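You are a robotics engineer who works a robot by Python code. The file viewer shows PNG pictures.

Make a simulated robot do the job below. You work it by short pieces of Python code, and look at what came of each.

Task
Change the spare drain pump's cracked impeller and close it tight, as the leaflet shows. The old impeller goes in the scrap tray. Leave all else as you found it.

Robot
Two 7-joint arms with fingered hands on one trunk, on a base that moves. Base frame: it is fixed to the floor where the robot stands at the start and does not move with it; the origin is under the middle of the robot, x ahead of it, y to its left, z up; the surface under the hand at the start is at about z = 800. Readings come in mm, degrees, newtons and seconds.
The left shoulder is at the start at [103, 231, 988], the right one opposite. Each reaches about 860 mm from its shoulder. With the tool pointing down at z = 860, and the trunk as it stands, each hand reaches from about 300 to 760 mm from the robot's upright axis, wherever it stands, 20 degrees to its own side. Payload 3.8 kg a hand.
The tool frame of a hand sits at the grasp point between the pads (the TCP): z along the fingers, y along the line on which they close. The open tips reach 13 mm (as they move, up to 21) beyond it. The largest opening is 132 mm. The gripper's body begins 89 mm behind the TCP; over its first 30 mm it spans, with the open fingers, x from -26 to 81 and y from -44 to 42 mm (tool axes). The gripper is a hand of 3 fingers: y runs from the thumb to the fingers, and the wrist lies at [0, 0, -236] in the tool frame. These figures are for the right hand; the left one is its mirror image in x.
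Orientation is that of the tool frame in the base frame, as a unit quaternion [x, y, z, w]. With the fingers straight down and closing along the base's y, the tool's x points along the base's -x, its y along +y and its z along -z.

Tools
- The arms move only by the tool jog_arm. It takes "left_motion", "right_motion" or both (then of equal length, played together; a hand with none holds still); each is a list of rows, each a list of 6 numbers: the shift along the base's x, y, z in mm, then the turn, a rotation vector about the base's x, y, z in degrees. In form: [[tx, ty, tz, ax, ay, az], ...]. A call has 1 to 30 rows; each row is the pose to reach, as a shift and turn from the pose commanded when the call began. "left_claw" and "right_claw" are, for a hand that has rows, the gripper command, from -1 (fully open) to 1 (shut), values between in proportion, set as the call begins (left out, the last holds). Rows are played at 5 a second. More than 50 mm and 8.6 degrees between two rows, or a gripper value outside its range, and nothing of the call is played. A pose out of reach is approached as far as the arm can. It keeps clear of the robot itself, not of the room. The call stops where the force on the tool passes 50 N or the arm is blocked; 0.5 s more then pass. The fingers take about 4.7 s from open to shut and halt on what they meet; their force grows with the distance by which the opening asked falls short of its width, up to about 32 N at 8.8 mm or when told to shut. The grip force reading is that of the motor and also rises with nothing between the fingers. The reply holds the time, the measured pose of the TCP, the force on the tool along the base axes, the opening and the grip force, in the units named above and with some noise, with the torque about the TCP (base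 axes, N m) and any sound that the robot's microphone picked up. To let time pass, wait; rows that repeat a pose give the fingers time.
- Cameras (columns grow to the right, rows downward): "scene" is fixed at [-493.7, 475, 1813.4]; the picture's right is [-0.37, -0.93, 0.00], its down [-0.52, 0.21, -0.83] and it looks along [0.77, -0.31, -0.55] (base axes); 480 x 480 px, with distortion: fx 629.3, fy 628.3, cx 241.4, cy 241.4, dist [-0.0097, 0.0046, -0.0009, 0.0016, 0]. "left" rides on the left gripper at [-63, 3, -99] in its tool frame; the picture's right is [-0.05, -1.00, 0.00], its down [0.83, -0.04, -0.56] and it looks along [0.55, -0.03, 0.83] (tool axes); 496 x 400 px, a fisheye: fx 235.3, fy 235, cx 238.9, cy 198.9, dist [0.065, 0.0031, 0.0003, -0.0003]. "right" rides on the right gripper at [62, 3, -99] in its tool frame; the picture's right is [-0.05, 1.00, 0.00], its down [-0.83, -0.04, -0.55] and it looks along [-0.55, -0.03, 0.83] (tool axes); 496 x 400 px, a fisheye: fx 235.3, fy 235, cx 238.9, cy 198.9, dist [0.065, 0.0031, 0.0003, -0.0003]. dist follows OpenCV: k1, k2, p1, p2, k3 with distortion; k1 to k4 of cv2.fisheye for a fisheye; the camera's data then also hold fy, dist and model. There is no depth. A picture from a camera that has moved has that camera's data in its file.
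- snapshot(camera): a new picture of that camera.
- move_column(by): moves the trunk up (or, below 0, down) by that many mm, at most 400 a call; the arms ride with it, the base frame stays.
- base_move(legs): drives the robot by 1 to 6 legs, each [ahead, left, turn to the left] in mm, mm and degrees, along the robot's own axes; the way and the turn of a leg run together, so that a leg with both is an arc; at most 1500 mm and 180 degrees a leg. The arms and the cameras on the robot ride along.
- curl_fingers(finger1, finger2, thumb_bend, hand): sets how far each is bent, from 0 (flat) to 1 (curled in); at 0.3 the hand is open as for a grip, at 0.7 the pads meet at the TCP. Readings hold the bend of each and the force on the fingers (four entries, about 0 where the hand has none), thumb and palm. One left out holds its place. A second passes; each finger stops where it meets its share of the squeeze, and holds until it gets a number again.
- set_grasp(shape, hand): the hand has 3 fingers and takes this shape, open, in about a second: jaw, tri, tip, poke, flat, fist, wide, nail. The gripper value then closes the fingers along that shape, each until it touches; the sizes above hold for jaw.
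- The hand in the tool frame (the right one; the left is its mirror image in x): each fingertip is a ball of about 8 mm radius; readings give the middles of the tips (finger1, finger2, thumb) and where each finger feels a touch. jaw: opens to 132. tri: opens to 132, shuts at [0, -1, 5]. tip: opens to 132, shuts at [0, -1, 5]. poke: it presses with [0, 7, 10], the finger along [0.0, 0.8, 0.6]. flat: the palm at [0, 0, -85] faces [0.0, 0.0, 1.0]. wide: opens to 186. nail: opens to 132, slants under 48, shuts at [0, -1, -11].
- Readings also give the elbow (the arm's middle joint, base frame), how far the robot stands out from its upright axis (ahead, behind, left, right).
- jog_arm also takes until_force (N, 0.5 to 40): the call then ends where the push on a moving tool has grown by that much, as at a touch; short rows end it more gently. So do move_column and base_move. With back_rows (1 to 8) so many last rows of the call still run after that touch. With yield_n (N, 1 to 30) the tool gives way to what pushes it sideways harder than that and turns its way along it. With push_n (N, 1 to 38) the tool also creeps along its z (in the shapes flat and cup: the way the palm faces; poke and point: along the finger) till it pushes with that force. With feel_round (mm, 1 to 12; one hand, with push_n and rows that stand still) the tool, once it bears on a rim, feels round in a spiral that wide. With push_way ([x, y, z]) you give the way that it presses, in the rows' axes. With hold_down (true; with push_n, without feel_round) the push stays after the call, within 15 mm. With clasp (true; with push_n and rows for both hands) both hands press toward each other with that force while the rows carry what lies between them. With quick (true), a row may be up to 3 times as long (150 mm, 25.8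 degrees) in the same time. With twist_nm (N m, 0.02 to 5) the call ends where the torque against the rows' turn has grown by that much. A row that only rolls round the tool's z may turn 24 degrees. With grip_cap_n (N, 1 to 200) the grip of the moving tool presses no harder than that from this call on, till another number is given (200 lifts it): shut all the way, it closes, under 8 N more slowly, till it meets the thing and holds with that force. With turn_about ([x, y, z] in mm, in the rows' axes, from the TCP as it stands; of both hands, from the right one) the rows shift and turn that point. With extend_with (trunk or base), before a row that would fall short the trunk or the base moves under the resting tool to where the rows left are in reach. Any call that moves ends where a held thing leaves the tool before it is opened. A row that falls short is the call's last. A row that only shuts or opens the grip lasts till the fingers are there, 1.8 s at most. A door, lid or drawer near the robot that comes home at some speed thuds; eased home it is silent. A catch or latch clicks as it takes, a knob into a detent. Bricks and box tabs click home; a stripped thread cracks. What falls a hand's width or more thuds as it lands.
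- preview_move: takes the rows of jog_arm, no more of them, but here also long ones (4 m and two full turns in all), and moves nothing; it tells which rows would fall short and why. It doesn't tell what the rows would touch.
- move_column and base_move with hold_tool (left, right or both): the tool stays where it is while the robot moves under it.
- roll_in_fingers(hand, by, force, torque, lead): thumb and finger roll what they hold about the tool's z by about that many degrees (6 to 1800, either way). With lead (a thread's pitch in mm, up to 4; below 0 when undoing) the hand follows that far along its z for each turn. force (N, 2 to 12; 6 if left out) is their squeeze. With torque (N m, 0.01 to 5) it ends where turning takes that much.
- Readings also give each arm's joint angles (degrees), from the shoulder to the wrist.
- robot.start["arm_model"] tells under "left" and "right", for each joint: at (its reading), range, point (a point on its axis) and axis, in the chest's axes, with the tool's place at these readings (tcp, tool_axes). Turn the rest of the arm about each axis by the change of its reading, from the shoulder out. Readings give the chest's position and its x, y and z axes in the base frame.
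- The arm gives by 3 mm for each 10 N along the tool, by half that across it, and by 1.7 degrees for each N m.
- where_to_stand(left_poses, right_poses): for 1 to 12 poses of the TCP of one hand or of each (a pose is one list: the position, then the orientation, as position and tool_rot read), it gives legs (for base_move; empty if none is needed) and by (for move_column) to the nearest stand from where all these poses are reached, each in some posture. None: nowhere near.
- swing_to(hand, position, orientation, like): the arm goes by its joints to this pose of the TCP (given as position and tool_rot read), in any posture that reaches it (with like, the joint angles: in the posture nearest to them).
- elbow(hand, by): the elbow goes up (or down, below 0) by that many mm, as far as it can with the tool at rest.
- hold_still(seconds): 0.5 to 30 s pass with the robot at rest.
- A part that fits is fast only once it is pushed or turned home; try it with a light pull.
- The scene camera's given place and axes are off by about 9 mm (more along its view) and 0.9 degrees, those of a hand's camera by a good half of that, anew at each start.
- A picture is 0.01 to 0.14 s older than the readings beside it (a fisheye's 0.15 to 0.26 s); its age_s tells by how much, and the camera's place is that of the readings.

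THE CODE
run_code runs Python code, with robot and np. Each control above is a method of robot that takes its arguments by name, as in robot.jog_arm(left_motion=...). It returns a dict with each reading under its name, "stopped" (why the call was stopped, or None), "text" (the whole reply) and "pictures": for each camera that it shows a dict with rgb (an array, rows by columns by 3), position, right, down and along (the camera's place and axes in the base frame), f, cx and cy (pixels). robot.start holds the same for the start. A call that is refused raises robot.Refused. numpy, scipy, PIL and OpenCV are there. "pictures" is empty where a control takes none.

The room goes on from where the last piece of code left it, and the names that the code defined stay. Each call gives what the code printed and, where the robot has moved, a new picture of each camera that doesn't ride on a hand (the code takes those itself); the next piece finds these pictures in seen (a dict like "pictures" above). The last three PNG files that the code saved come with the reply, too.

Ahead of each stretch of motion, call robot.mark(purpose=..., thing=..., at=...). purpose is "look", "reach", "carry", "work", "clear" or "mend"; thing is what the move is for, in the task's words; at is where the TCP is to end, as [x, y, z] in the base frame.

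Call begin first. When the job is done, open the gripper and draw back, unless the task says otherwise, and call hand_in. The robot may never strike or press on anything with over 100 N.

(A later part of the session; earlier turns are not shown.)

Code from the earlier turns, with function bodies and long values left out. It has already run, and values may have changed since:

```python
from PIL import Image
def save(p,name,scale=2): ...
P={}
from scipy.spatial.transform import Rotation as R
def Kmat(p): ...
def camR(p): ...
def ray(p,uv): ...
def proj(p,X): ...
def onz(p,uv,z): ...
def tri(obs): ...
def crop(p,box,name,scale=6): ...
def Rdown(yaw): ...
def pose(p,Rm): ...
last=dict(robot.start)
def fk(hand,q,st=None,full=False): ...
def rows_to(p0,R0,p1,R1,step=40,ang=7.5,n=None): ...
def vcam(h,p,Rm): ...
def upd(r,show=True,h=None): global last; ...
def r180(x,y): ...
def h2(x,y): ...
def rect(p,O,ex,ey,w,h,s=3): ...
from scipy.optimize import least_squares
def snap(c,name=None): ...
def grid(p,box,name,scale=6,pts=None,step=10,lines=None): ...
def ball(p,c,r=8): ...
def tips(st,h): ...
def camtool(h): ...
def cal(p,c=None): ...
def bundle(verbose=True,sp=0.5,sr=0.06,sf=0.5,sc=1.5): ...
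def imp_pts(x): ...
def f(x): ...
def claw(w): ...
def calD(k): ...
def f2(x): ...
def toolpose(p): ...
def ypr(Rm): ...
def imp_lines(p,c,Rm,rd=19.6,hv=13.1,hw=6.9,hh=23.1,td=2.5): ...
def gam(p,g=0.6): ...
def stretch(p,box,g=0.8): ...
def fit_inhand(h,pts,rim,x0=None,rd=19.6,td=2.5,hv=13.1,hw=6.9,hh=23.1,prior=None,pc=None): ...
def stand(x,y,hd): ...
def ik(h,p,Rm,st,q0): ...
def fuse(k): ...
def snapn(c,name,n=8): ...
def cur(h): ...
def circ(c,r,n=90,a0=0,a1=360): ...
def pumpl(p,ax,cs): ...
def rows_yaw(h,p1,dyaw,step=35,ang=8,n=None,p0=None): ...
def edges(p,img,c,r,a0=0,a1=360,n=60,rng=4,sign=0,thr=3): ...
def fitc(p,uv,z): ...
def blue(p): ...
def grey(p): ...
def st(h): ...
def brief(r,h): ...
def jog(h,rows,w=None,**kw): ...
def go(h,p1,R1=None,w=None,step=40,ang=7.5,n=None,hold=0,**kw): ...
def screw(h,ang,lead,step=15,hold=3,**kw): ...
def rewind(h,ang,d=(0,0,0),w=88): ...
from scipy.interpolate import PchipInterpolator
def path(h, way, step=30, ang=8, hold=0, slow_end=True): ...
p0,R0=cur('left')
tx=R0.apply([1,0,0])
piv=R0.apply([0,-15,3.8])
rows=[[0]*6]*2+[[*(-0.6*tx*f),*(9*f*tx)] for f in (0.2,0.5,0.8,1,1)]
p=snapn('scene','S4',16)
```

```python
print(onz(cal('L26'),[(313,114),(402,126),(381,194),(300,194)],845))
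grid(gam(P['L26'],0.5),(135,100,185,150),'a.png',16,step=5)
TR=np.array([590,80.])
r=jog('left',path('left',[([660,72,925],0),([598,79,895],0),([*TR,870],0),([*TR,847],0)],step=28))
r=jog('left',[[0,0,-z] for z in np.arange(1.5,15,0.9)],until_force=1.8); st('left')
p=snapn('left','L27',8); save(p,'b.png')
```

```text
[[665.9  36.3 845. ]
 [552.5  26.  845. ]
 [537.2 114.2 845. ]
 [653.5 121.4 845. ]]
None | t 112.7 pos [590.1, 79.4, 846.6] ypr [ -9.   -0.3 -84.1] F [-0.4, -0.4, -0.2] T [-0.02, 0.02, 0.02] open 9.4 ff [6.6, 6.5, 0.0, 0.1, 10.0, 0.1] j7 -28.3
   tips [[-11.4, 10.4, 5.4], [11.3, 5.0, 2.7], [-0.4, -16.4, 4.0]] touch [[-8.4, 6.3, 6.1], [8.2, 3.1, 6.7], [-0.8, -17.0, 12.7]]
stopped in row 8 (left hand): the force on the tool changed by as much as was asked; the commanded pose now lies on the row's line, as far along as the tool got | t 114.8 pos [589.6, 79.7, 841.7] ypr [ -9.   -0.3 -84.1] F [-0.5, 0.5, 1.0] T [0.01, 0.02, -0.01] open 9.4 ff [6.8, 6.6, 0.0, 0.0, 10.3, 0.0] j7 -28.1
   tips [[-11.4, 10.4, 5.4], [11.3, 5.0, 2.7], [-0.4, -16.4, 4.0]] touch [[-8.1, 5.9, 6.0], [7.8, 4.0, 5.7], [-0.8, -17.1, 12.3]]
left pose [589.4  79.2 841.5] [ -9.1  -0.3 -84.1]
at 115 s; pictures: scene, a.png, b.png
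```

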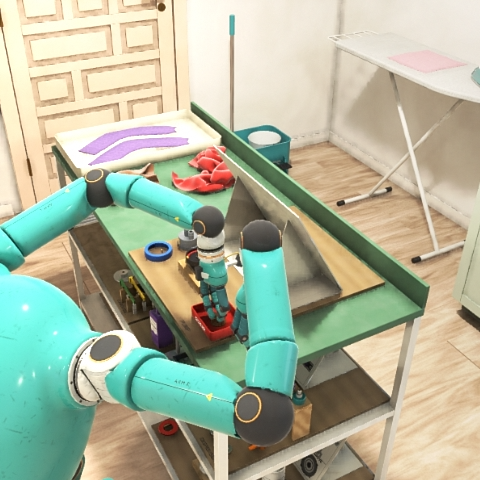

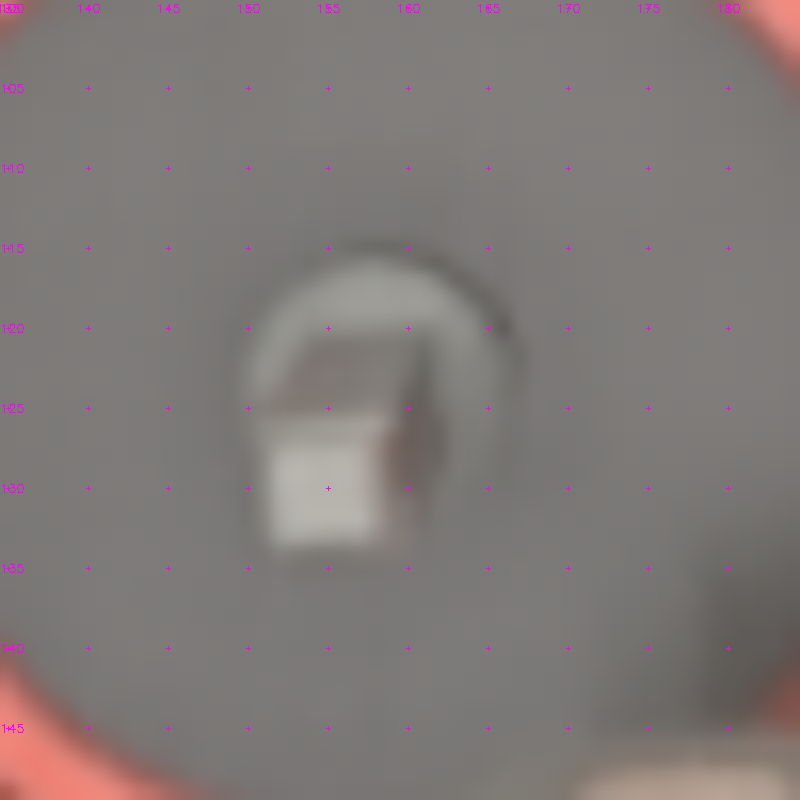

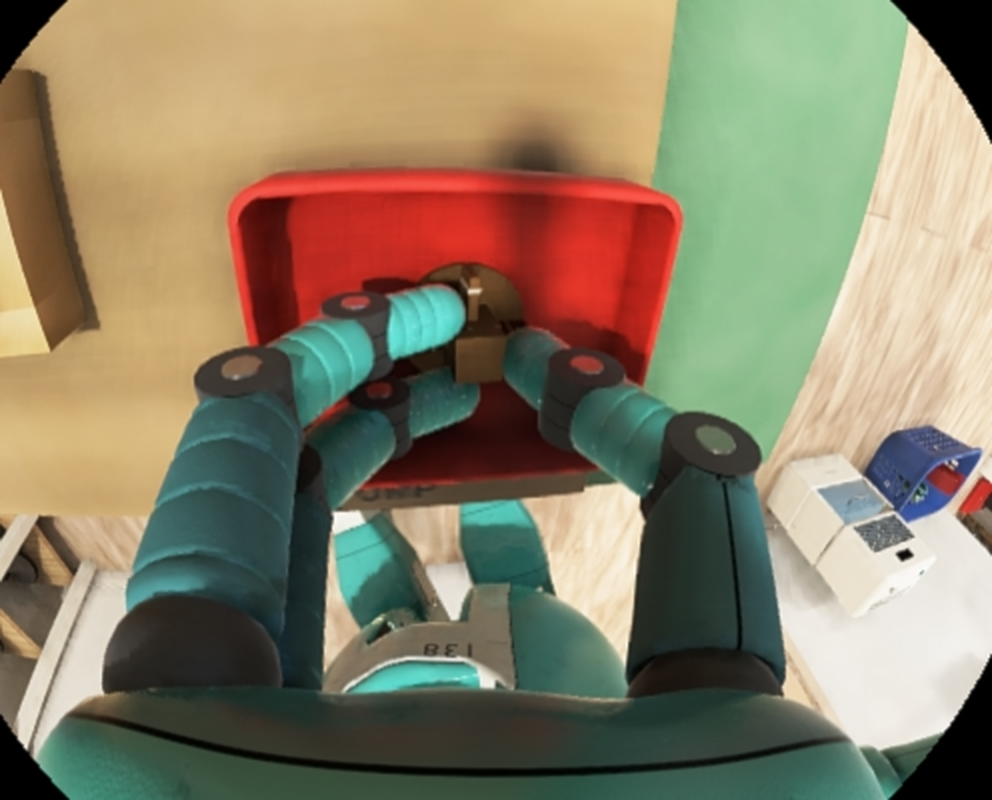

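```python
robot.mark(purpose='clear',thing="the old impeller",at=[590,80,880])
r=jog('left',[[0,0,0]]*5+[[0,0,4],[0,0,12]],w=32)
p=snapn('left','L28',8); save(p,'b.png')
```

```text
None | t 117.4 pos [588.9, 78.9, 852.2] ypr [ -9.2  -0.3 -84.1] F [0.8, -0.1, -0.2] T [-0.02, 0.0, 0.02] open 31.7 ff [0.0, 0.0, 0.1, 0.0, 0.0, 0.0] j7 -28.4
   tips [[-12.2, 24.0, 4.6], [11.4, 23.3, 4.7], [0.4, -23.7, 3.5]] touch None
at 117 s; pictures: scene, b.png
```

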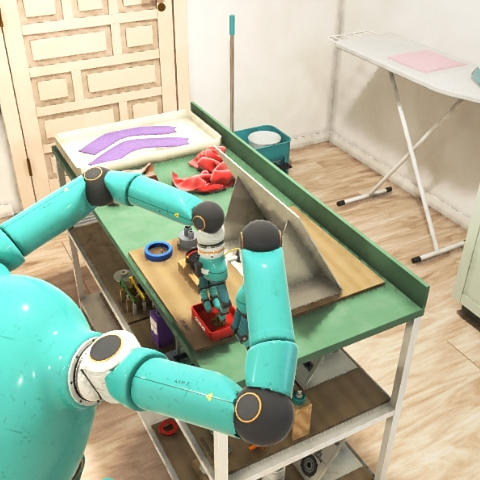

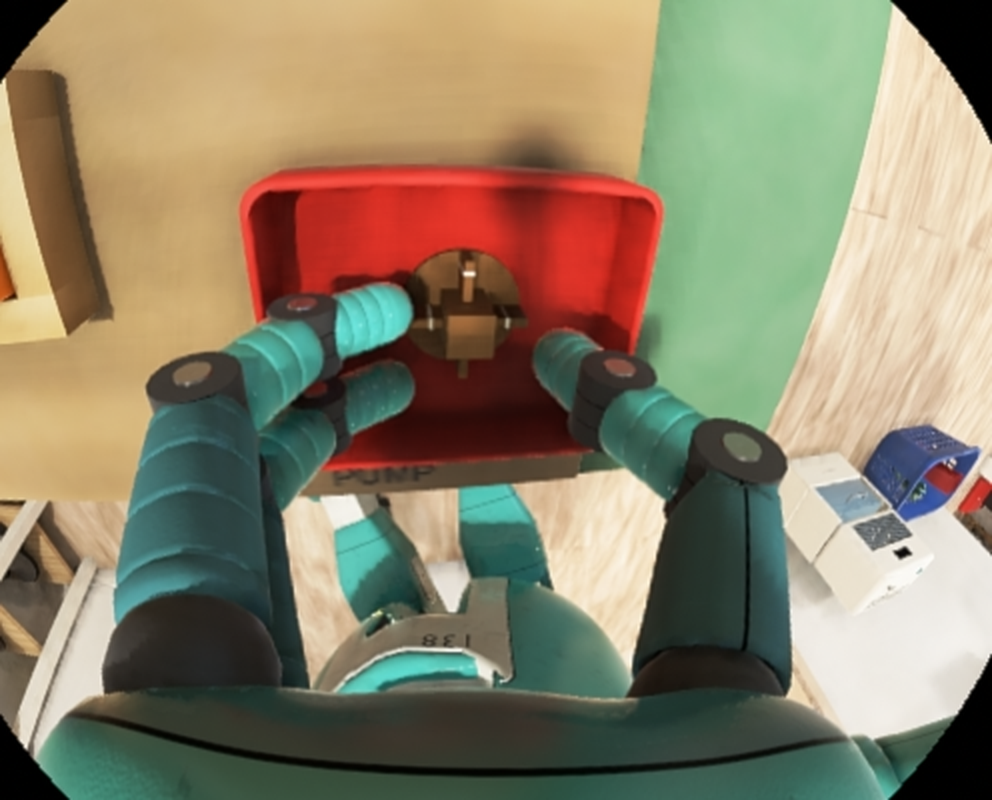

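```python
p=snapn('right','R14',24)
grid(p,(190,125,280,215),'a.png',12,step=5)
print(last['right_fingertips'],last['right_finger forces'],last['right_elbow'])
```

```text
[[12.0, 6.4, 3.0], [-11.8, 10.5, 4.0], [-0.3, -15.1, 3.7]] [7.6, 10.4, 0.0, 0.0, 12.8, 0.0] [102.6, 188.2, 1063.8]
at 117 s; pictures: a.png
```

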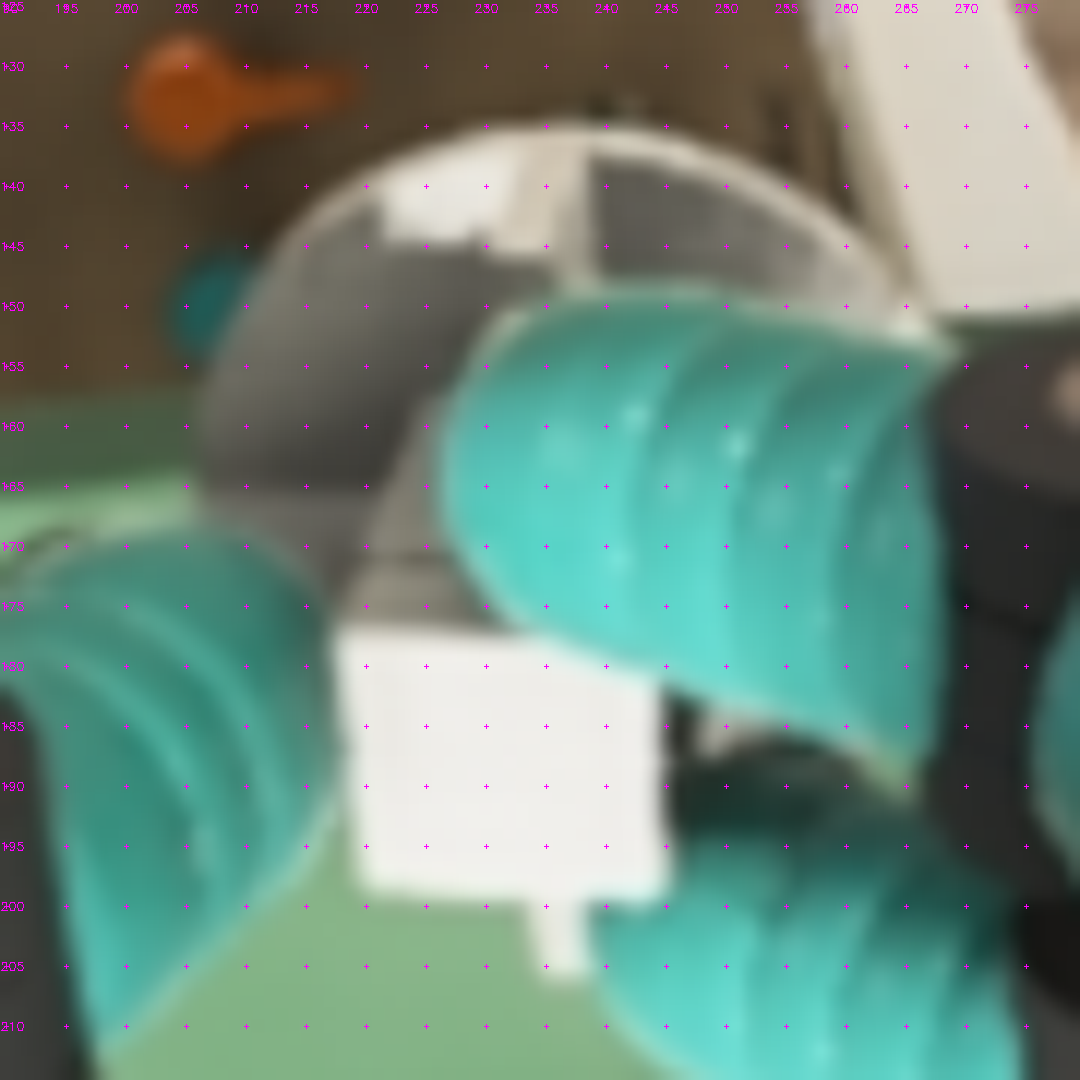

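```python
def R5pts(hw,hh,hv,rv,td): return [((-hw,-hw,hh),(216.2,174.7)),((-hw,hw,hh),(244.2,173.6)),((hw,-hw,hh),(219.3,196.3)),((hw,hw,hh),(244.6,195.4)),((-rv,0,hv),(228.8,143.2)),((-rv,0,td),(229.2,136.3)),((rv,0,hv),(233,205)),((-hw,-hw,td),(218,158)),((-hw,hw,td),(243,156.3))],[(199.6,160),(203,149),(208,143.5),(215,139.8),(222,137),(240,136.7),(248,139.7),(255,144)]
def R14pts(hw,hh,hv,rv,td): return [((-hw,-hw,hh),(217.6,177.2)),((hw,-hw,hh),(220.2,198.7)),((hw,hw,hh),(245.3,199.8)),((-rv,0,hv),(232.8,145.8)),((-rv,0,td),(235.7,137)),((rv,0,hv),(236.5,206.2)),((-hw,-hw,td),(224.3,157.7))],[(206,163),(207.7,155),(213,146.5),(221,141),(245,137.8),(252,140.6),(258,144.5)]
for dims,rd in [((6.9,23.1,13.1,19.5,2.5),19.6),((7,24,14,20,2.5),20),((7,24,14,19.7,3),20),((7,23,13,20,3),20)]:
    print(dims); kw=dict(rd=rd,td=dims[4])
    fit_inhand('right',*R5pts(*dims),**kw); c,Ri=fit_inhand('right',*R14pts(*dims),**kw)
dims=(7,24,14,19.7,3)
CI,RI=fit_inhand('right',*R14pts(*dims),rd=20,td=3)
def hand_for(c_world,yaw=6):
    Rh=R.from_euler('z',yaw,degrees=True)*RI.inv(); return np.array(c_world)-Rh.apply(CI),Rh
AX=np.array([795.0,55.2])
ph,Rh=hand_for([*AX,915]); print(ph,ypr(Rh))
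print('shaft top',tri([(cal('L26'),(154.7,130.4)),(cal('R13'),(221,351.5))]))
for z in (876,880,884): print(onz(cal('L26'),[(154.7,130.4),(151.3,127.3),(158,127.2)],z))
for z in (862,864): print(onz(cal('L26'),[(157.8,124),(153.5,120.3),(161.2,120)],z))
```

```text
(6.9, 23.1, 13.1, 19.5, 2.5)
fit [-1.2 -0.6 28.1  0.5  0.7 -0.1] cost 2.44 sd [0.3 0.2 0.6 0.5 0.6 0.4]
fit [-1.2  3.7 26.4 -9.3  3.2 -0.2] cost 1.92 sd [0.3 0.2 0.6 0.6 0.7 0.4]
(7, 24, 14, 20, 2.5)
fit [-2.7 -0.7 31.5  0.6  0.5 -0. ] cost 2.51 sd [0.3 0.2 0.6 0.5 0.6 0.4]
fit [-2.8  3.6 29.9 -8.9  3.1 -0.2] cost 1.54 sd [0.3 0.2 0.6 0.6 0.7 0.4]
(7, 24, 14, 19.7, 3)
fit [-2.3 -0.6 30.8  0.4  0.5 -0.1] cost 2.25 sd [0.3 0.2 0.6 0.5 0.6 0.4]
fit [-2.4  3.8 29.  -9.3  2.9 -0.3] cost 2.12 sd [0.3 0.2 0.6 0.6 0.7 0.5]
(7, 23, 13, 20, 3)
fit [-1.9 -0.6 29.8  0.2  1.6 -0.1] cost 2.25 sd [0.3 0.2 0.6 0.6 0.6 0.4]
fit [ -1.8   3.9  27.6 -10.1   4.2  -0.2] cost 2.71 sd [0.3 0.2 0.6 0.6 0.7 0.4]
fit [-2.4  3.8 29.  -9.3  2.9 -0.3] cost 2.12 sd [0.3 0.2 0.6 0.6 0.7 0.5]
[791.1  55.8 944.1] [-9.3 -2.9  5.9]
shaft top (array([795.8,  54.7, 878.2]), [array([ 0.3, -1.3]), array([0.4, 0.2])])
[[796.3  56.4 876. ]
 [798.7  54.2 876. ]
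 [794.   53.9 876. ]]
[[795.7  55.1 880. ]
 [798.1  53.  880. ]
 [793.4  52.7 880. ]]
[[795.   53.8 884. ]
 [797.4  51.7 884. ]
 [792.9  51.4 884. ]]
[[796.2  55.7 862. ]
 [799.5  53.  862. ]
 [793.7  52.5 862. ]]
[[795.9  55.1 864. ]
 [799.2  52.5 864. ]
 [793.5  51.9 864. ]]
at 117 s; pictures: none, as the robot has not moved
```

```python
CI=np.array([-0.25,3.7,24.5]); RI=R.from_rotvec([-9.7,2.7,-0.2],degrees=True)*R.from_quat([0,1,0,0])
ph,Rh=hand_for([*AX,905]); print(ph,ypr(Rh))
def path2(h,way,R1,n,delay=0,rot0=0.0):
    p0,R0=cur(h); W=np.array([p0]+list(way),float); s=np.r_[0,np.cumsum(np.linalg.norm(np.diff(W,axis=0),axis=1))]
    f=PchipInterpolator(s/s[-1],W); rv=(R1*R0.inv()).as_rotvec(degrees=True); rows=[]
    for i in range(n):
        t=np.clip((i+1-delay)/(n-delay),0,1); t=0.4*t+0.6*(3*t*t-2*t**3)
        rows.append(list(map(float,np.r_[f(t)-p0,rv*np.clip((t-rot0)/(1-rot0),0,1)])))
    return rows
lrows=path2('left',[[592,79,895],[660,74,935],[900,55,935],[985,48,905]],Rdown(-84.2),20,rot0=0.15); lrows+=[lrows[-1]]*7
rrows=path2('right',[[560,85,965],[750,60,955],ph],Rh,25,delay=6); rrows+=[rrows[-1]]*2
print(robot.preview_move(left_motion=lrows,right_motion=rrows)['text'])
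q=last['right_joint angles']; p0,R0=cur('right')
for row in rrows[8::3]:
    q,e=ik('right',p0+row[:3],R.from_rotvec(row[3:],degrees=True)*R0,last,q); J=fk('right',q,last,True)[2]; print(q,J[3],J[5])
```

```text
[793.5  55.5 929.7] [-9.7 -2.7  6. ]
every row is in reach
left fingertips at the last pose, as now bent (base frame): [[1010.0, 39.0, 900.0], [1007.0, 63.0, 900.0], [960.0, 46.0, 901.0]]
right fingertips at the last pose, as now bent (base frame): [[781.0, 60.0, 926.0], [804.0, 68.0, 925.0], [795.0, 41.0, 929.0]]
[138.2 108.6 -64.5 123.6 -56.2 111.2  77.9] [ 131.8  152.7 1072.5] [ 395.5   88.6 1198.2]
[140.   95.  -65.4 121.6 -58.2 108.1  88.4] [ 190.6  105.7 1088.1] [ 467.6   95.7 1200.3]
[142.   78.9 -67.9 115.1 -63.  105.2  96.2] [ 272.9   70.6 1103.6] [ 553.9  103.4 1200.5]
[143.4  63.2 -71.3 102.9 -69.6 103.2  97.4] [ 360.2   59.  1111.9] [ 643.5  101.6 1197.5]
[144.3  50.3 -74.4  88.4 -75.3 101.3  93.9] [ 432.9   66.5 1112.4] [ 720.1   95.  1190.7]
[143.7  42.1 -76.6  79.3 -79.2  98.6  91.5] [ 477.9   76.5 1103.6] [ 769.    94.  1169.9]
[143.3  40.5 -77.1  77.8 -80.   97.8  91.2] [ 486.3   78.5 1100. ] [ 778.4   94.  1162.4]
at 117 s; pictures: scene
```

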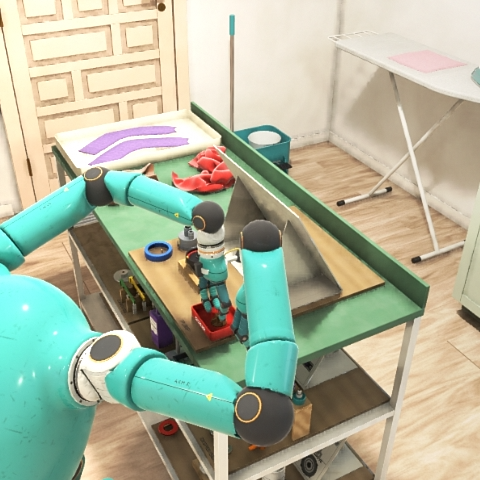

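```python
robot.mark(purpose='carry',thing="the new impeller",at=[793.5,55.5,905])
r=upd(robot.jog_arm(left_motion=lrows,right_motion=rrows),False); brief(r,'left');brief(r,'right'); st('left');st('right')
p=snapn('right','R15',24); q=snapn('left','L29',24)
def impworld():
    p0,R0=cur('right'); return p0+R0.apply(CI),R0*RI
c,Rw=impworld(); print(c,Rw.as_euler('xyz',degrees=True))
HS=[(32,869.5),(28.5,869.5)]
grid(gam(p,0.6),(165,85,305,225),'a.png',8,step=10,lines=imp_lines(cal(p),c,Rw)+pumpl(cal(p),AX,HS))
save(q,'b.png')
grid(gam(q,0.6),(390,150,490,260),'c.png',9,step=10,lines=imp_lines(cal(q),c,Rw)+pumpl(cal(q),AX,HS))
```

```text
None | t 122.9 pos [984.3, 48.1, 904.9] ypr [ -0.2   0.4 -84.2] F [0.04, 0.52, 0.26] T [-0.02, -0.04, 0.01] open 31.7 ff [0.0, 0.1, 0.1, 0.0, 0.1, 0.0] j7 -79.2
   tips [[-12.2, 24.0, 4.6], [11.4, 23.3, 4.7], [0.4, -23.7, 3.5]] touch None
None | t 122.9 pos [793.4, 55.5, 931.1] ypr [-9.8 -2.8  6. ] F [0.27, -0.05, -0.11] T [0.02, -0.02, -0.01] open 9.0 ff [7.6, 10.4, 0.0, 0.0, 12.6, 0.1] j7 91.5
   tips [[12.0, 6.4, 3.0], [-11.8, 10.5, 4.0], [-0.3, -15.1, 3.7]] touch [[7.7, 6.1, 5.7], [-6.6, 6.9, 5.1], [-0.1, -16.4, 14.7]]
left pose [984.6  48.5 905.6] [ -0.2   0.4 -84.2]
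right pose [793.2  55.6 930.8] [-9.8 -3.   6.2]
[794.8  55.2 906.1] [-0.1 -0.3  6.2]
at 123 s; pictures: scene, a.png, b.png, c.png
```

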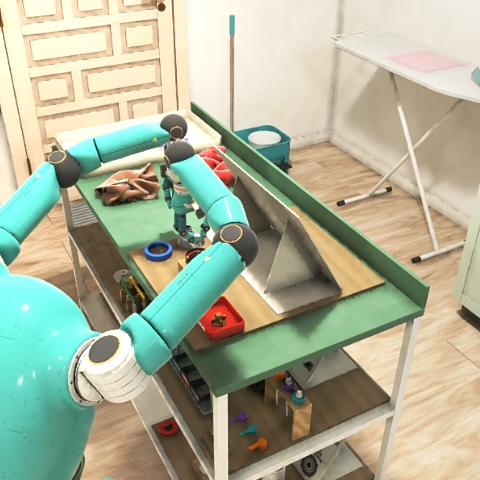

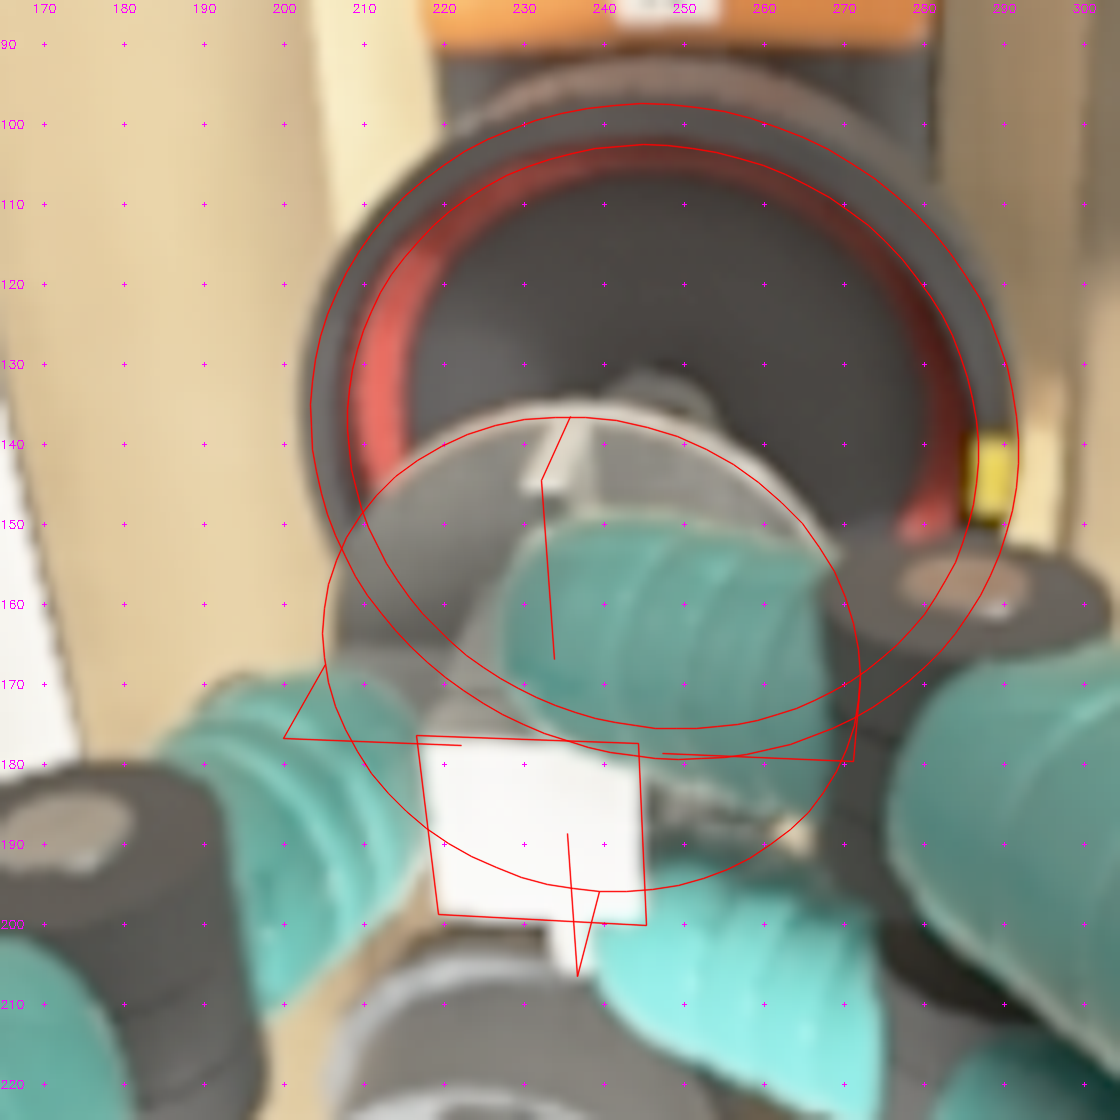

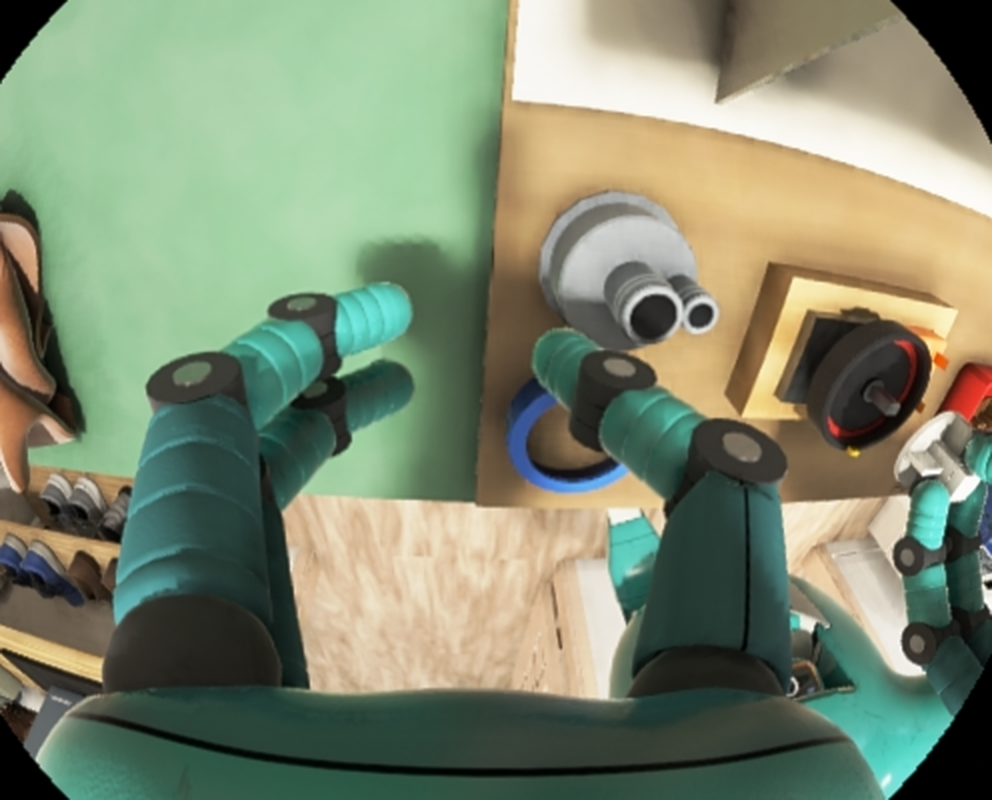

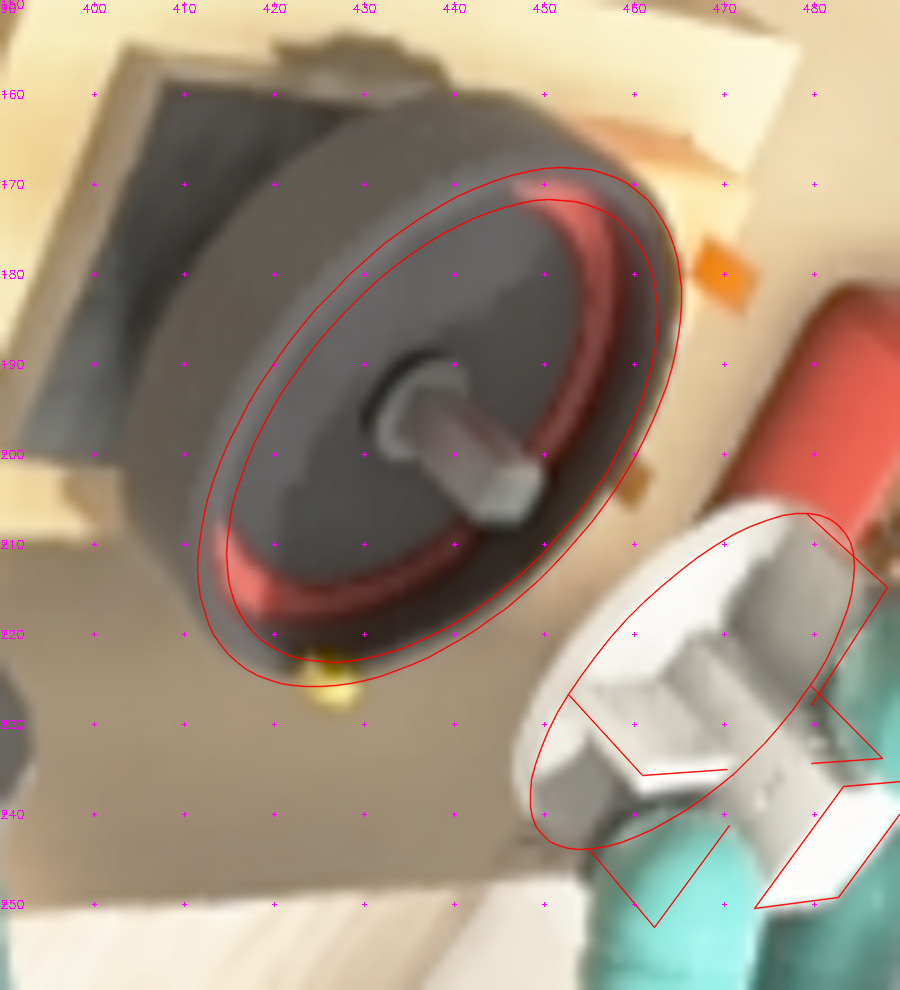

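```python
def red(p): a=p['rgb'].astype(float); return a[...,0]-(a[...,1]+a[...,2])/2
OR=(24.3,863.5)
def oedges(k,arcs,thr=4):
    p=cal(k); return np.vstack([edges(p,red(p),[*AX,OR[1]],OR[0],a0,a1,n=max(4,int(abs(a1-a0)/5)),rng=3.5,sign=1,thr=thr).reshape(-1,2) for a0,a1 in arcs])
OE={'L20':oedges('L20',[(150,360)]),'L21':oedges('L21',[(185,335)]),'L26':oedges('L26',[(0,100),(140,360)]),'L29':oedges('L29',[(65,165),(200,275)]),'R15':oedges('R15',[(85,290)])}
for k in OE:
    print(k,len(OE[k]),[fitc(cal(k),OE[k],z)[0] for z in (862,864)],fitc(cal(k),OE[k],863)[1])
Image.fromarray(np.hstack([grid(gam(P[k],0.6),b,None,4,step=0,pts=OE[k]) for k,b in (('L26',(110,70,220,180)),('L29',(386,150,496,260)),('R15',(190,85,300,195)))])).save('a.png')
grid(gam(P['L29'],1.3),(435,195,496,260),'c.png',15,step=5)
```

```text
L20 42 [array([795.8,  55.4,  24.7]), array([795.9,  54.6,  24.3])] 0.0650941682870414
L21 17 [array([795.8,  53.8,  24.7]), array([796. ,  52.9,  24.3])] 0.022515154241812496
L26 63 [array([795.6,  55. ,  24.7]), array([795.3,  54.4,  24.4])] 0.039404088786657354
L29 32 [array([795.7,  54.5,  24.5]), array([798.4,  53.6,  24.2])] 0.09497988943398283
R15 41 [array([795.6,  54.5,  24.9]), array([794.7,  54.7,  24.6])] 0.0662301388603872
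at 123 s; pictures: a.png, c.png
```

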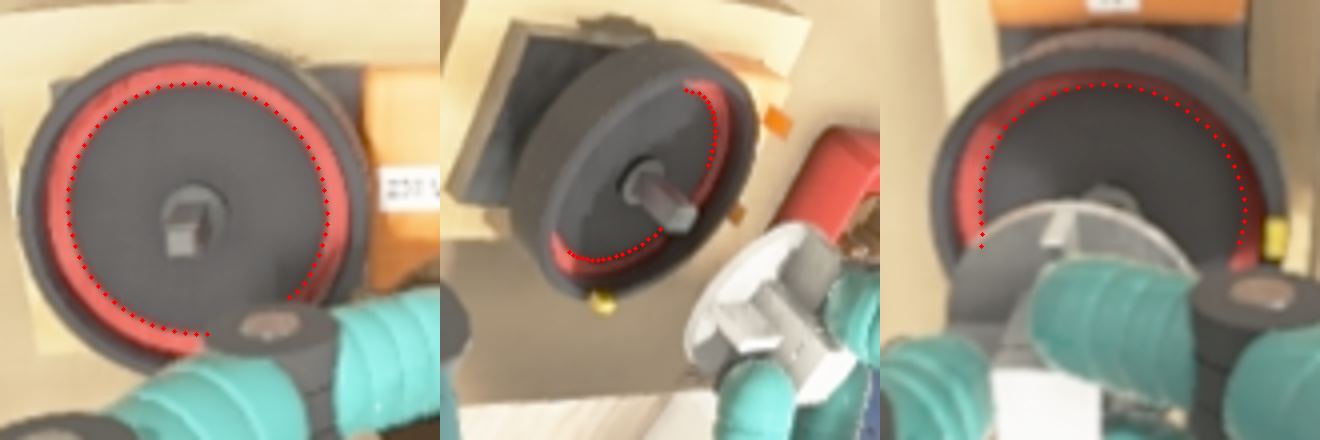

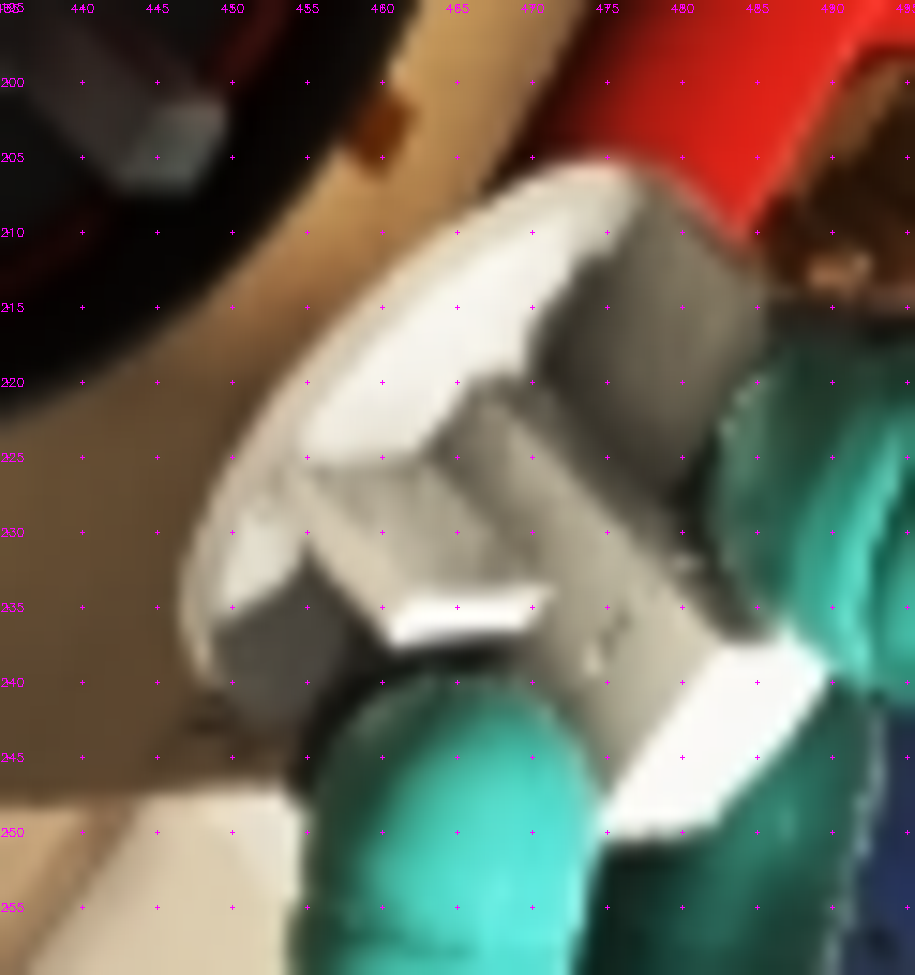

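```python
def curve_res(cu,uvs):
    out=[]
    for uv in uvs:
        i=np.argmin(np.linalg.norm(cu-uv,axis=1)); n=len(cu)-1; tt=cu[(i+1)%n]-cu[(i-1)%n]; tt/=np.linalg.norm(tt)
        out.append(tt[0]*(uv[1]-cu[i][1])-tt[1]*(uv[0]-cu[i][0]))
    return out
def stereo(kr,kl,Lpts,Lbot,x0):
    pr,pl=cal(kr),cal(kl)
    def f(x):
        c=x[:3]; Rm=R.from_euler('xyz',x[3:6],degrees=True); hw,hh,hv,rv,td,rd=x[6:]
        T=lambda X:Rm.apply(X)+c; res=[]
        pts,rim=R14pts(hw,hh,hv,rv,td)
        for X,uv in pts: res+=list(proj(pr,T(X))[0]-uv)
        res+=curve_res(proj(pr,T(circ([0,0,td],rd,721))),rim)
        res+=curve_res(proj(pr,T(circ([0,0,0],rd,721))),[(228,135.9),(236,134.9),(245,135.6),(255,139.6),(262,145)])
        for X,uv in Lpts(hw,hh,hv,rv,td): res+=list(proj(pl,T(X))[0]-uv)
        res+=curve_res(proj(pl,T(circ([0,0,0],rd,721))),Lbot)
        return res
    s=least_squares(f,x0); 
    with np.printoptions(precision=2): print(s.x,s.cost,'\nsd',0.4*np.sqrt(np.diag(np.linalg.inv(s.jac.T@s.jac))))
    return s.x
L29pts=lambda hw,hh,hv,rv,td:[((hw,-hw,hh),(482.7,237.4)),((hw,hw,hh),(473.6,250.5)),((-hw,hw,hh),(482.2,249.4)),((rv,0,hv),(460.7,236)),((rv,0,td),(453.3,227)),((hw,-hw,td),(466,219.8)),((hw,0,hv),(470.5,235)),((1.3,-rv,hv),(486,213.5)),((1.3,-rv,td),(478,206.3))]
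X=stereo('R15','L29',L29pts,[(446.6,235),(448,228.5),(452,221.5),(458,214.7),(465,209),(471,205.7),(475,205)],[795,55,906,0,0,6,7,24,14,20,2.5,20])
print(tri([(cal('L26'),(154.7,130.4)),(cal('L29'),(446.7,204.6))]))
p0,R0=toolpose(P['R15']); print('in hand',R0.inv().apply(X[:3]-p0))
```

```text
[794.77  55.38 905.35  -0.06   0.03   6.43   6.72  23.78  13.56  19.38
   3.2   19.23] 4.623451990302385 
sd [0.17 0.11 0.2  0.41 0.52 0.29 0.07 0.27 0.25 0.13 0.22 0.12]
(array([795.6,  54.6, 880.1]), [array([ 0.1, -0.6]), array([-0.2,  0.4])])
in hand [-0.2  4.  25.2]
at 123 s; pictures: none, as the robot has not moved
```

```python
AX=np.array([795.65,54.55]); OR=(24.7,862)
CI=R0.inv().apply(X[:3]-p0); RI=R0.inv()*R.from_euler('xyz',X[3:6],degrees=True); XI=X.copy()
r=jog('right',[[0.9*a,-0.85*a,-z,0,0,-0.3*a] for a,z in ((.4,5),(.8,11),(1,16),(1,20),(1,22),(1,22),(1,22))]); st('right')
p=snapn('right','R16',24); q=snapn('left','L30',24)
print(impworld()[0])
OE['R16']=oedges('R16',[(115,265)]); OE['L30']=oedges('L30',[(65,130),(235,275)])
for k in ('R16','L30'):
    Xe=onz(cal(k),OE[k],862)[:,:2]; rr=24.9 if k[0]=='R' else 24.5
    print(k,len(Xe),fitc(cal(k),OE[k],862),least_squares(lambda x:np.linalg.norm(Xe-x,axis=1)-rr,AX,loss='soft_l1',f_scale=0.2).x)
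grid(gam(p,0.6),(175,90,305,215),'a.png',7,step=10,pts=OE['R16'])
grid(gam(q,1.0),(415,175,485,245),'c.png',15,step=5)
```

```text
None | t 124.4 pos [794.5, 55.3, 908.5] ypr [-9.7 -2.5  5.6] F [-0.48, 0.06, -0.21] T [0.03, -0.03, -0.02] open 9.0 ff [7.8, 10.4, 0.1, 0.0, 12.6, 0.0] j7 92.7
   tips [[12.0, 6.4, 3.0], [-11.8, 10.5, 4.0], [-0.3, -15.1, 3.7]] touch [[7.0, 6.5, 4.7], [-7.4, 7.0, 4.8], [-0.2, -17.0, 13.9]]
right pose [794.2  55.7 909.1] [-9.7 -2.6  5.8]
[795.6  55.6 883.6]
R16 30 (array([795.4,  55.4,  25. ]), np.float64(0.0762167117914796)) [795.2  55.4]
L30 19 (array([795.4,  54.8,  24.3]), np.float64(0.13784697027630344)) [795.8  54.7]
at 124 s; pictures: scene, a.png, c.png
```

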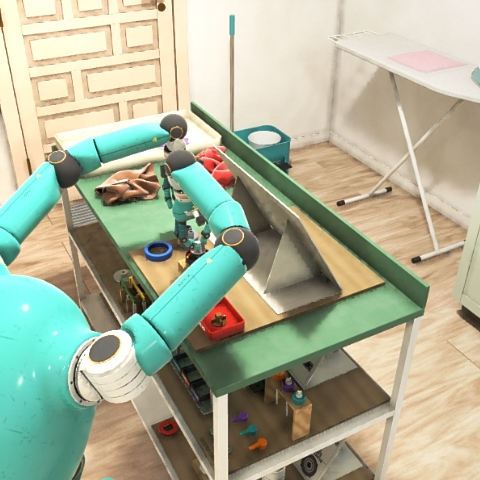

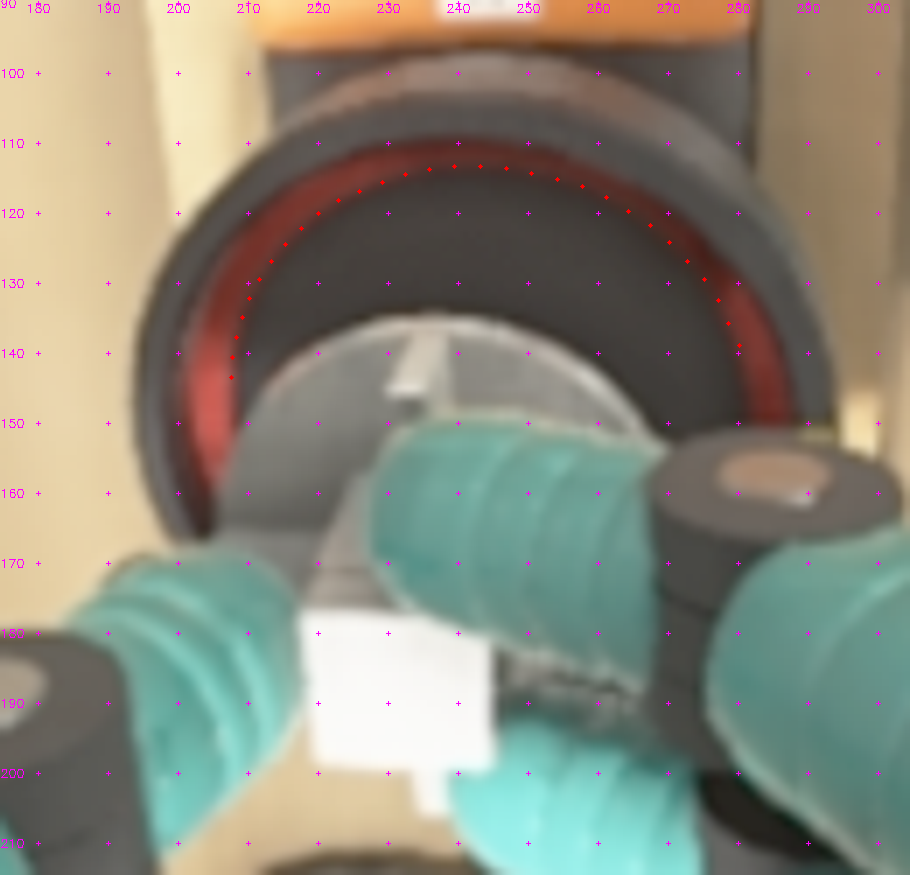

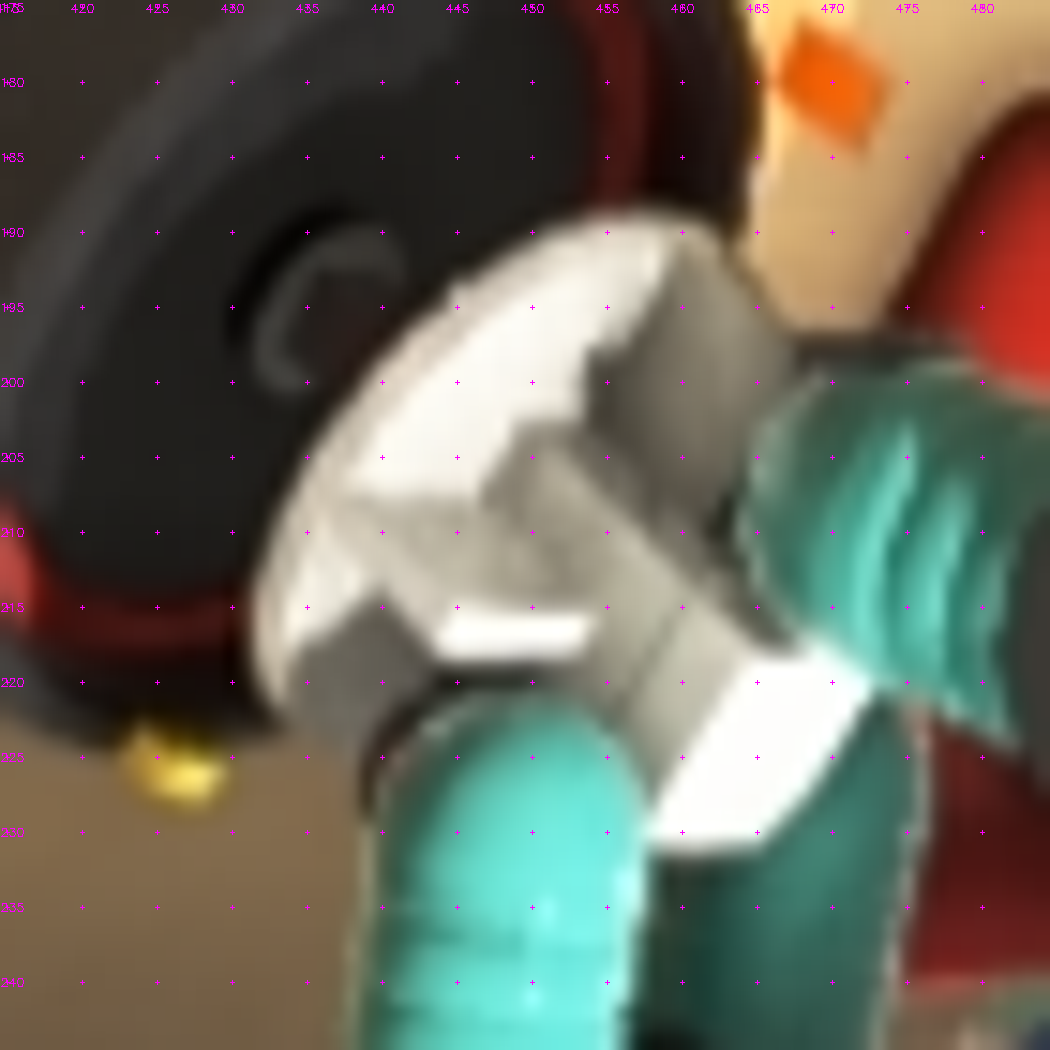

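```python
robot.mark(purpose='work',thing="the new impeller",at=[794,55,889])
r=jog('right',[[-0.2,-0.15,-z] for z in np.arange(0.8,22,0.8)],until_force=4); st('right')
p=snapn('right','R17',16); q=snapn('left','L31',16)
print(impworld()[0])
grid(gam(p,0.6),(175,90,305,215),'a.png',7,step=10)
def impl(p,z,yaw=6): return imp_lines(p,[*AX,z],R.from_euler('z',yaw,degrees=True),rd=19.3,hv=13.6,hw=6.75,hh=23.8,td=3.1)
grid(gam(q,0.8),(405,165,475,235),'c.png',12,step=5,lines=impl(cal(q),864))
```

```text
stopped in row 27 (right hand): the force on the tool changed by as much as was asked; the commanded pose now lies on the row's line, as far along as the tool got | t 130.5 pos [794.5, 56.2, 889.6] ypr [-9.7 -2.5  5.6] F [-0.9, 0.1, 0.3] T [-0.03, 0.02, 0.0] open 9.1 ff [8.5, 10.6, 0.0, 0.1, 13.3, 0.0] j7 93.9
   tips [[12.0, 6.4, 3.0], [-12.4, 9.7, 4.5], [-0.3, -15.1, 3.7]] touch [[8.2, 4.9, 5.4], [-7.0, 6.8, 5.7], [-0.4, -17.4, 13.5]]
right pose [793.7  55.5 889.1] [-9.7 -2.6  5.8]
[795.   55.3 863.6]
at 130 s; pictures: scene, a.png, c.png
```

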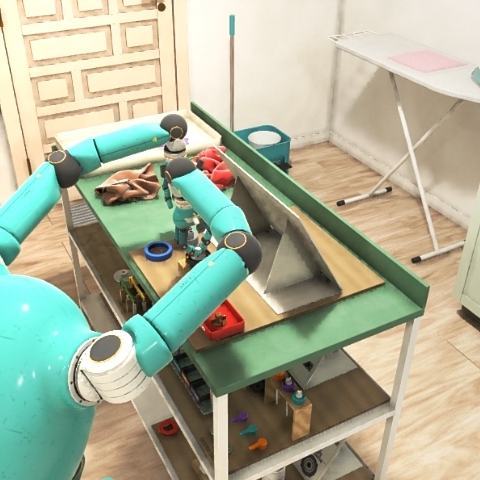

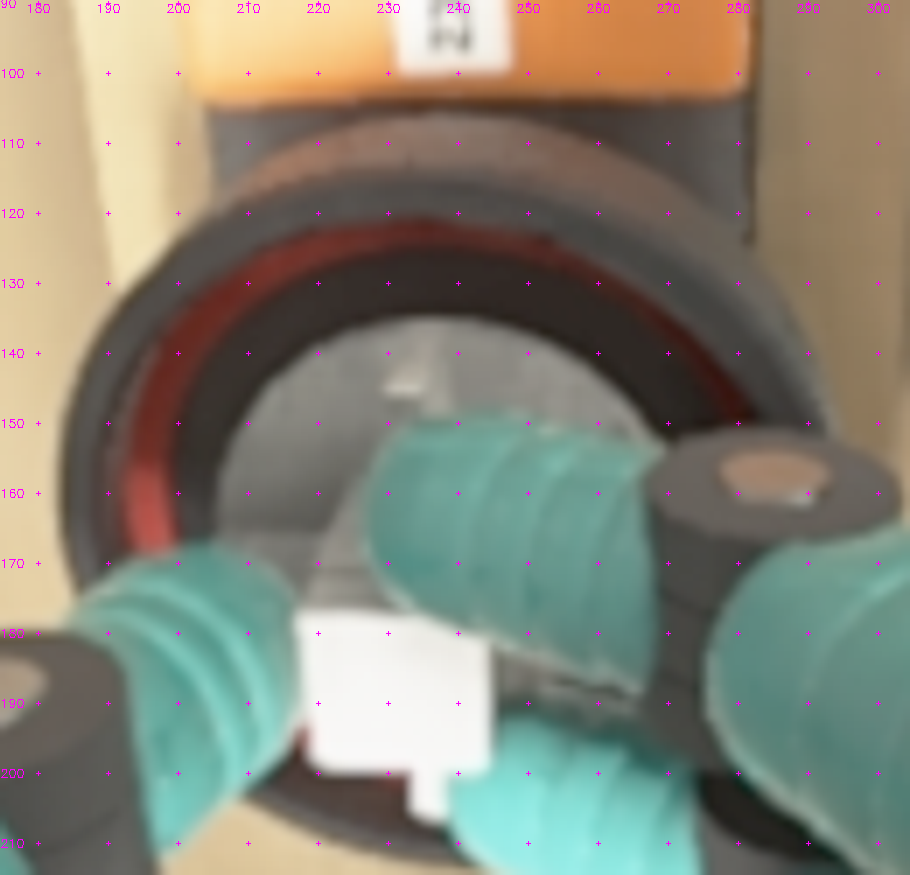

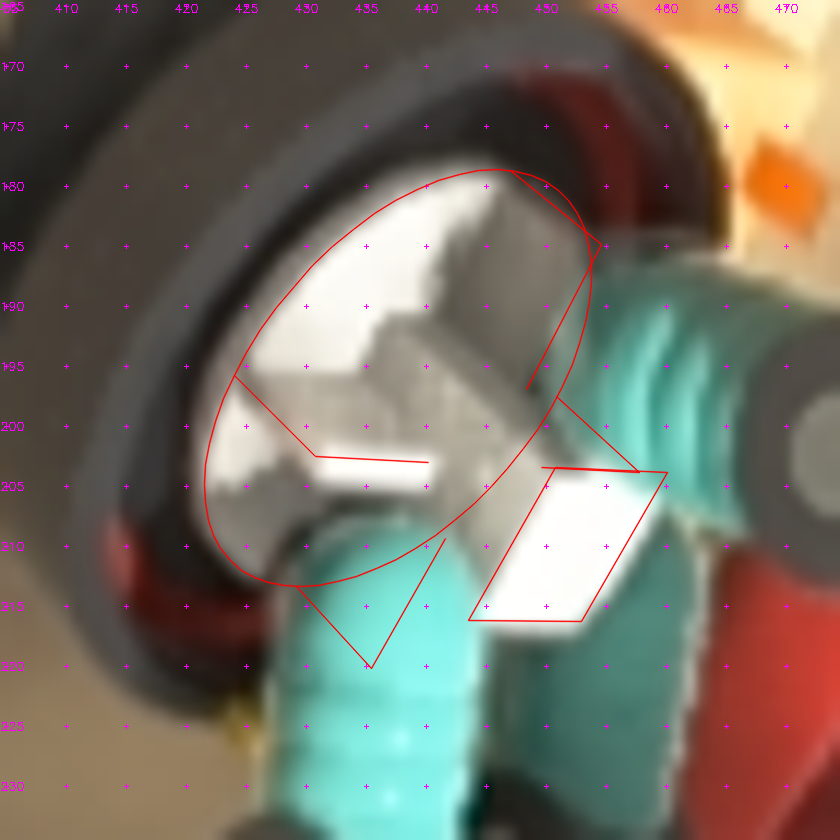

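```python
r=jog('right',[[0,0,-z] for z in (0.7,1.4,2.1,2.8,3.5,4.2,4.2,4.2,4.2)],until_force=18); st('right')
p=snapn('right','R18',16); q=snapn('left','L32',16)
Image.fromarray(np.hstack([grid(gam(P[k],0.6),(175,100,305,215),None,5,step=10) for k in ('R17','R18')])).save('a.png')
Image.fromarray(np.hstack([grid(gam(P[k],0.8),(410,170,470,230),None,11,step=0,lines=impl(cal('L31'),864)) for k in ('L31','L32')])).save('c.png')
k='L19'; OE[k]=oedges(k,[(75,110),(200,265)]); print(fitc(cal(k),OE[k],862))
grid(gam(P[k],0.55),(390,200,490,305),'b.png',8,step=0,lines=impl(cal(k),864),pts=OE[k])
```

```text
None | t 132.4 pos [794.5, 56.5, 889.1] ypr [-9.9 -2.6  5.6] F [-0.25, -0.93, 7.53] T [-0.06, 0.01, -0.01] open 9.4 ff [10.0, 10.3, 0.0, 0.1, 14.6, 0.0] j7 94.1
   tips [[12.4, 4.6, 3.0], [-12.4, 9.7, 4.5], [-0.1, -15.2, 4.4]] touch [[8.0, 3.7, 4.0], [-7.6, 7.2, 5.1], [0.0, -16.8, 13.9]]
right pose [794.   55.7 888.1] [-9.9 -2.7  5.8]
(array([794.4,  55.2,  24.5]), np.float64(0.06017397701418048))
at 132 s; pictures: scene, a.png, c.png, b.png
```

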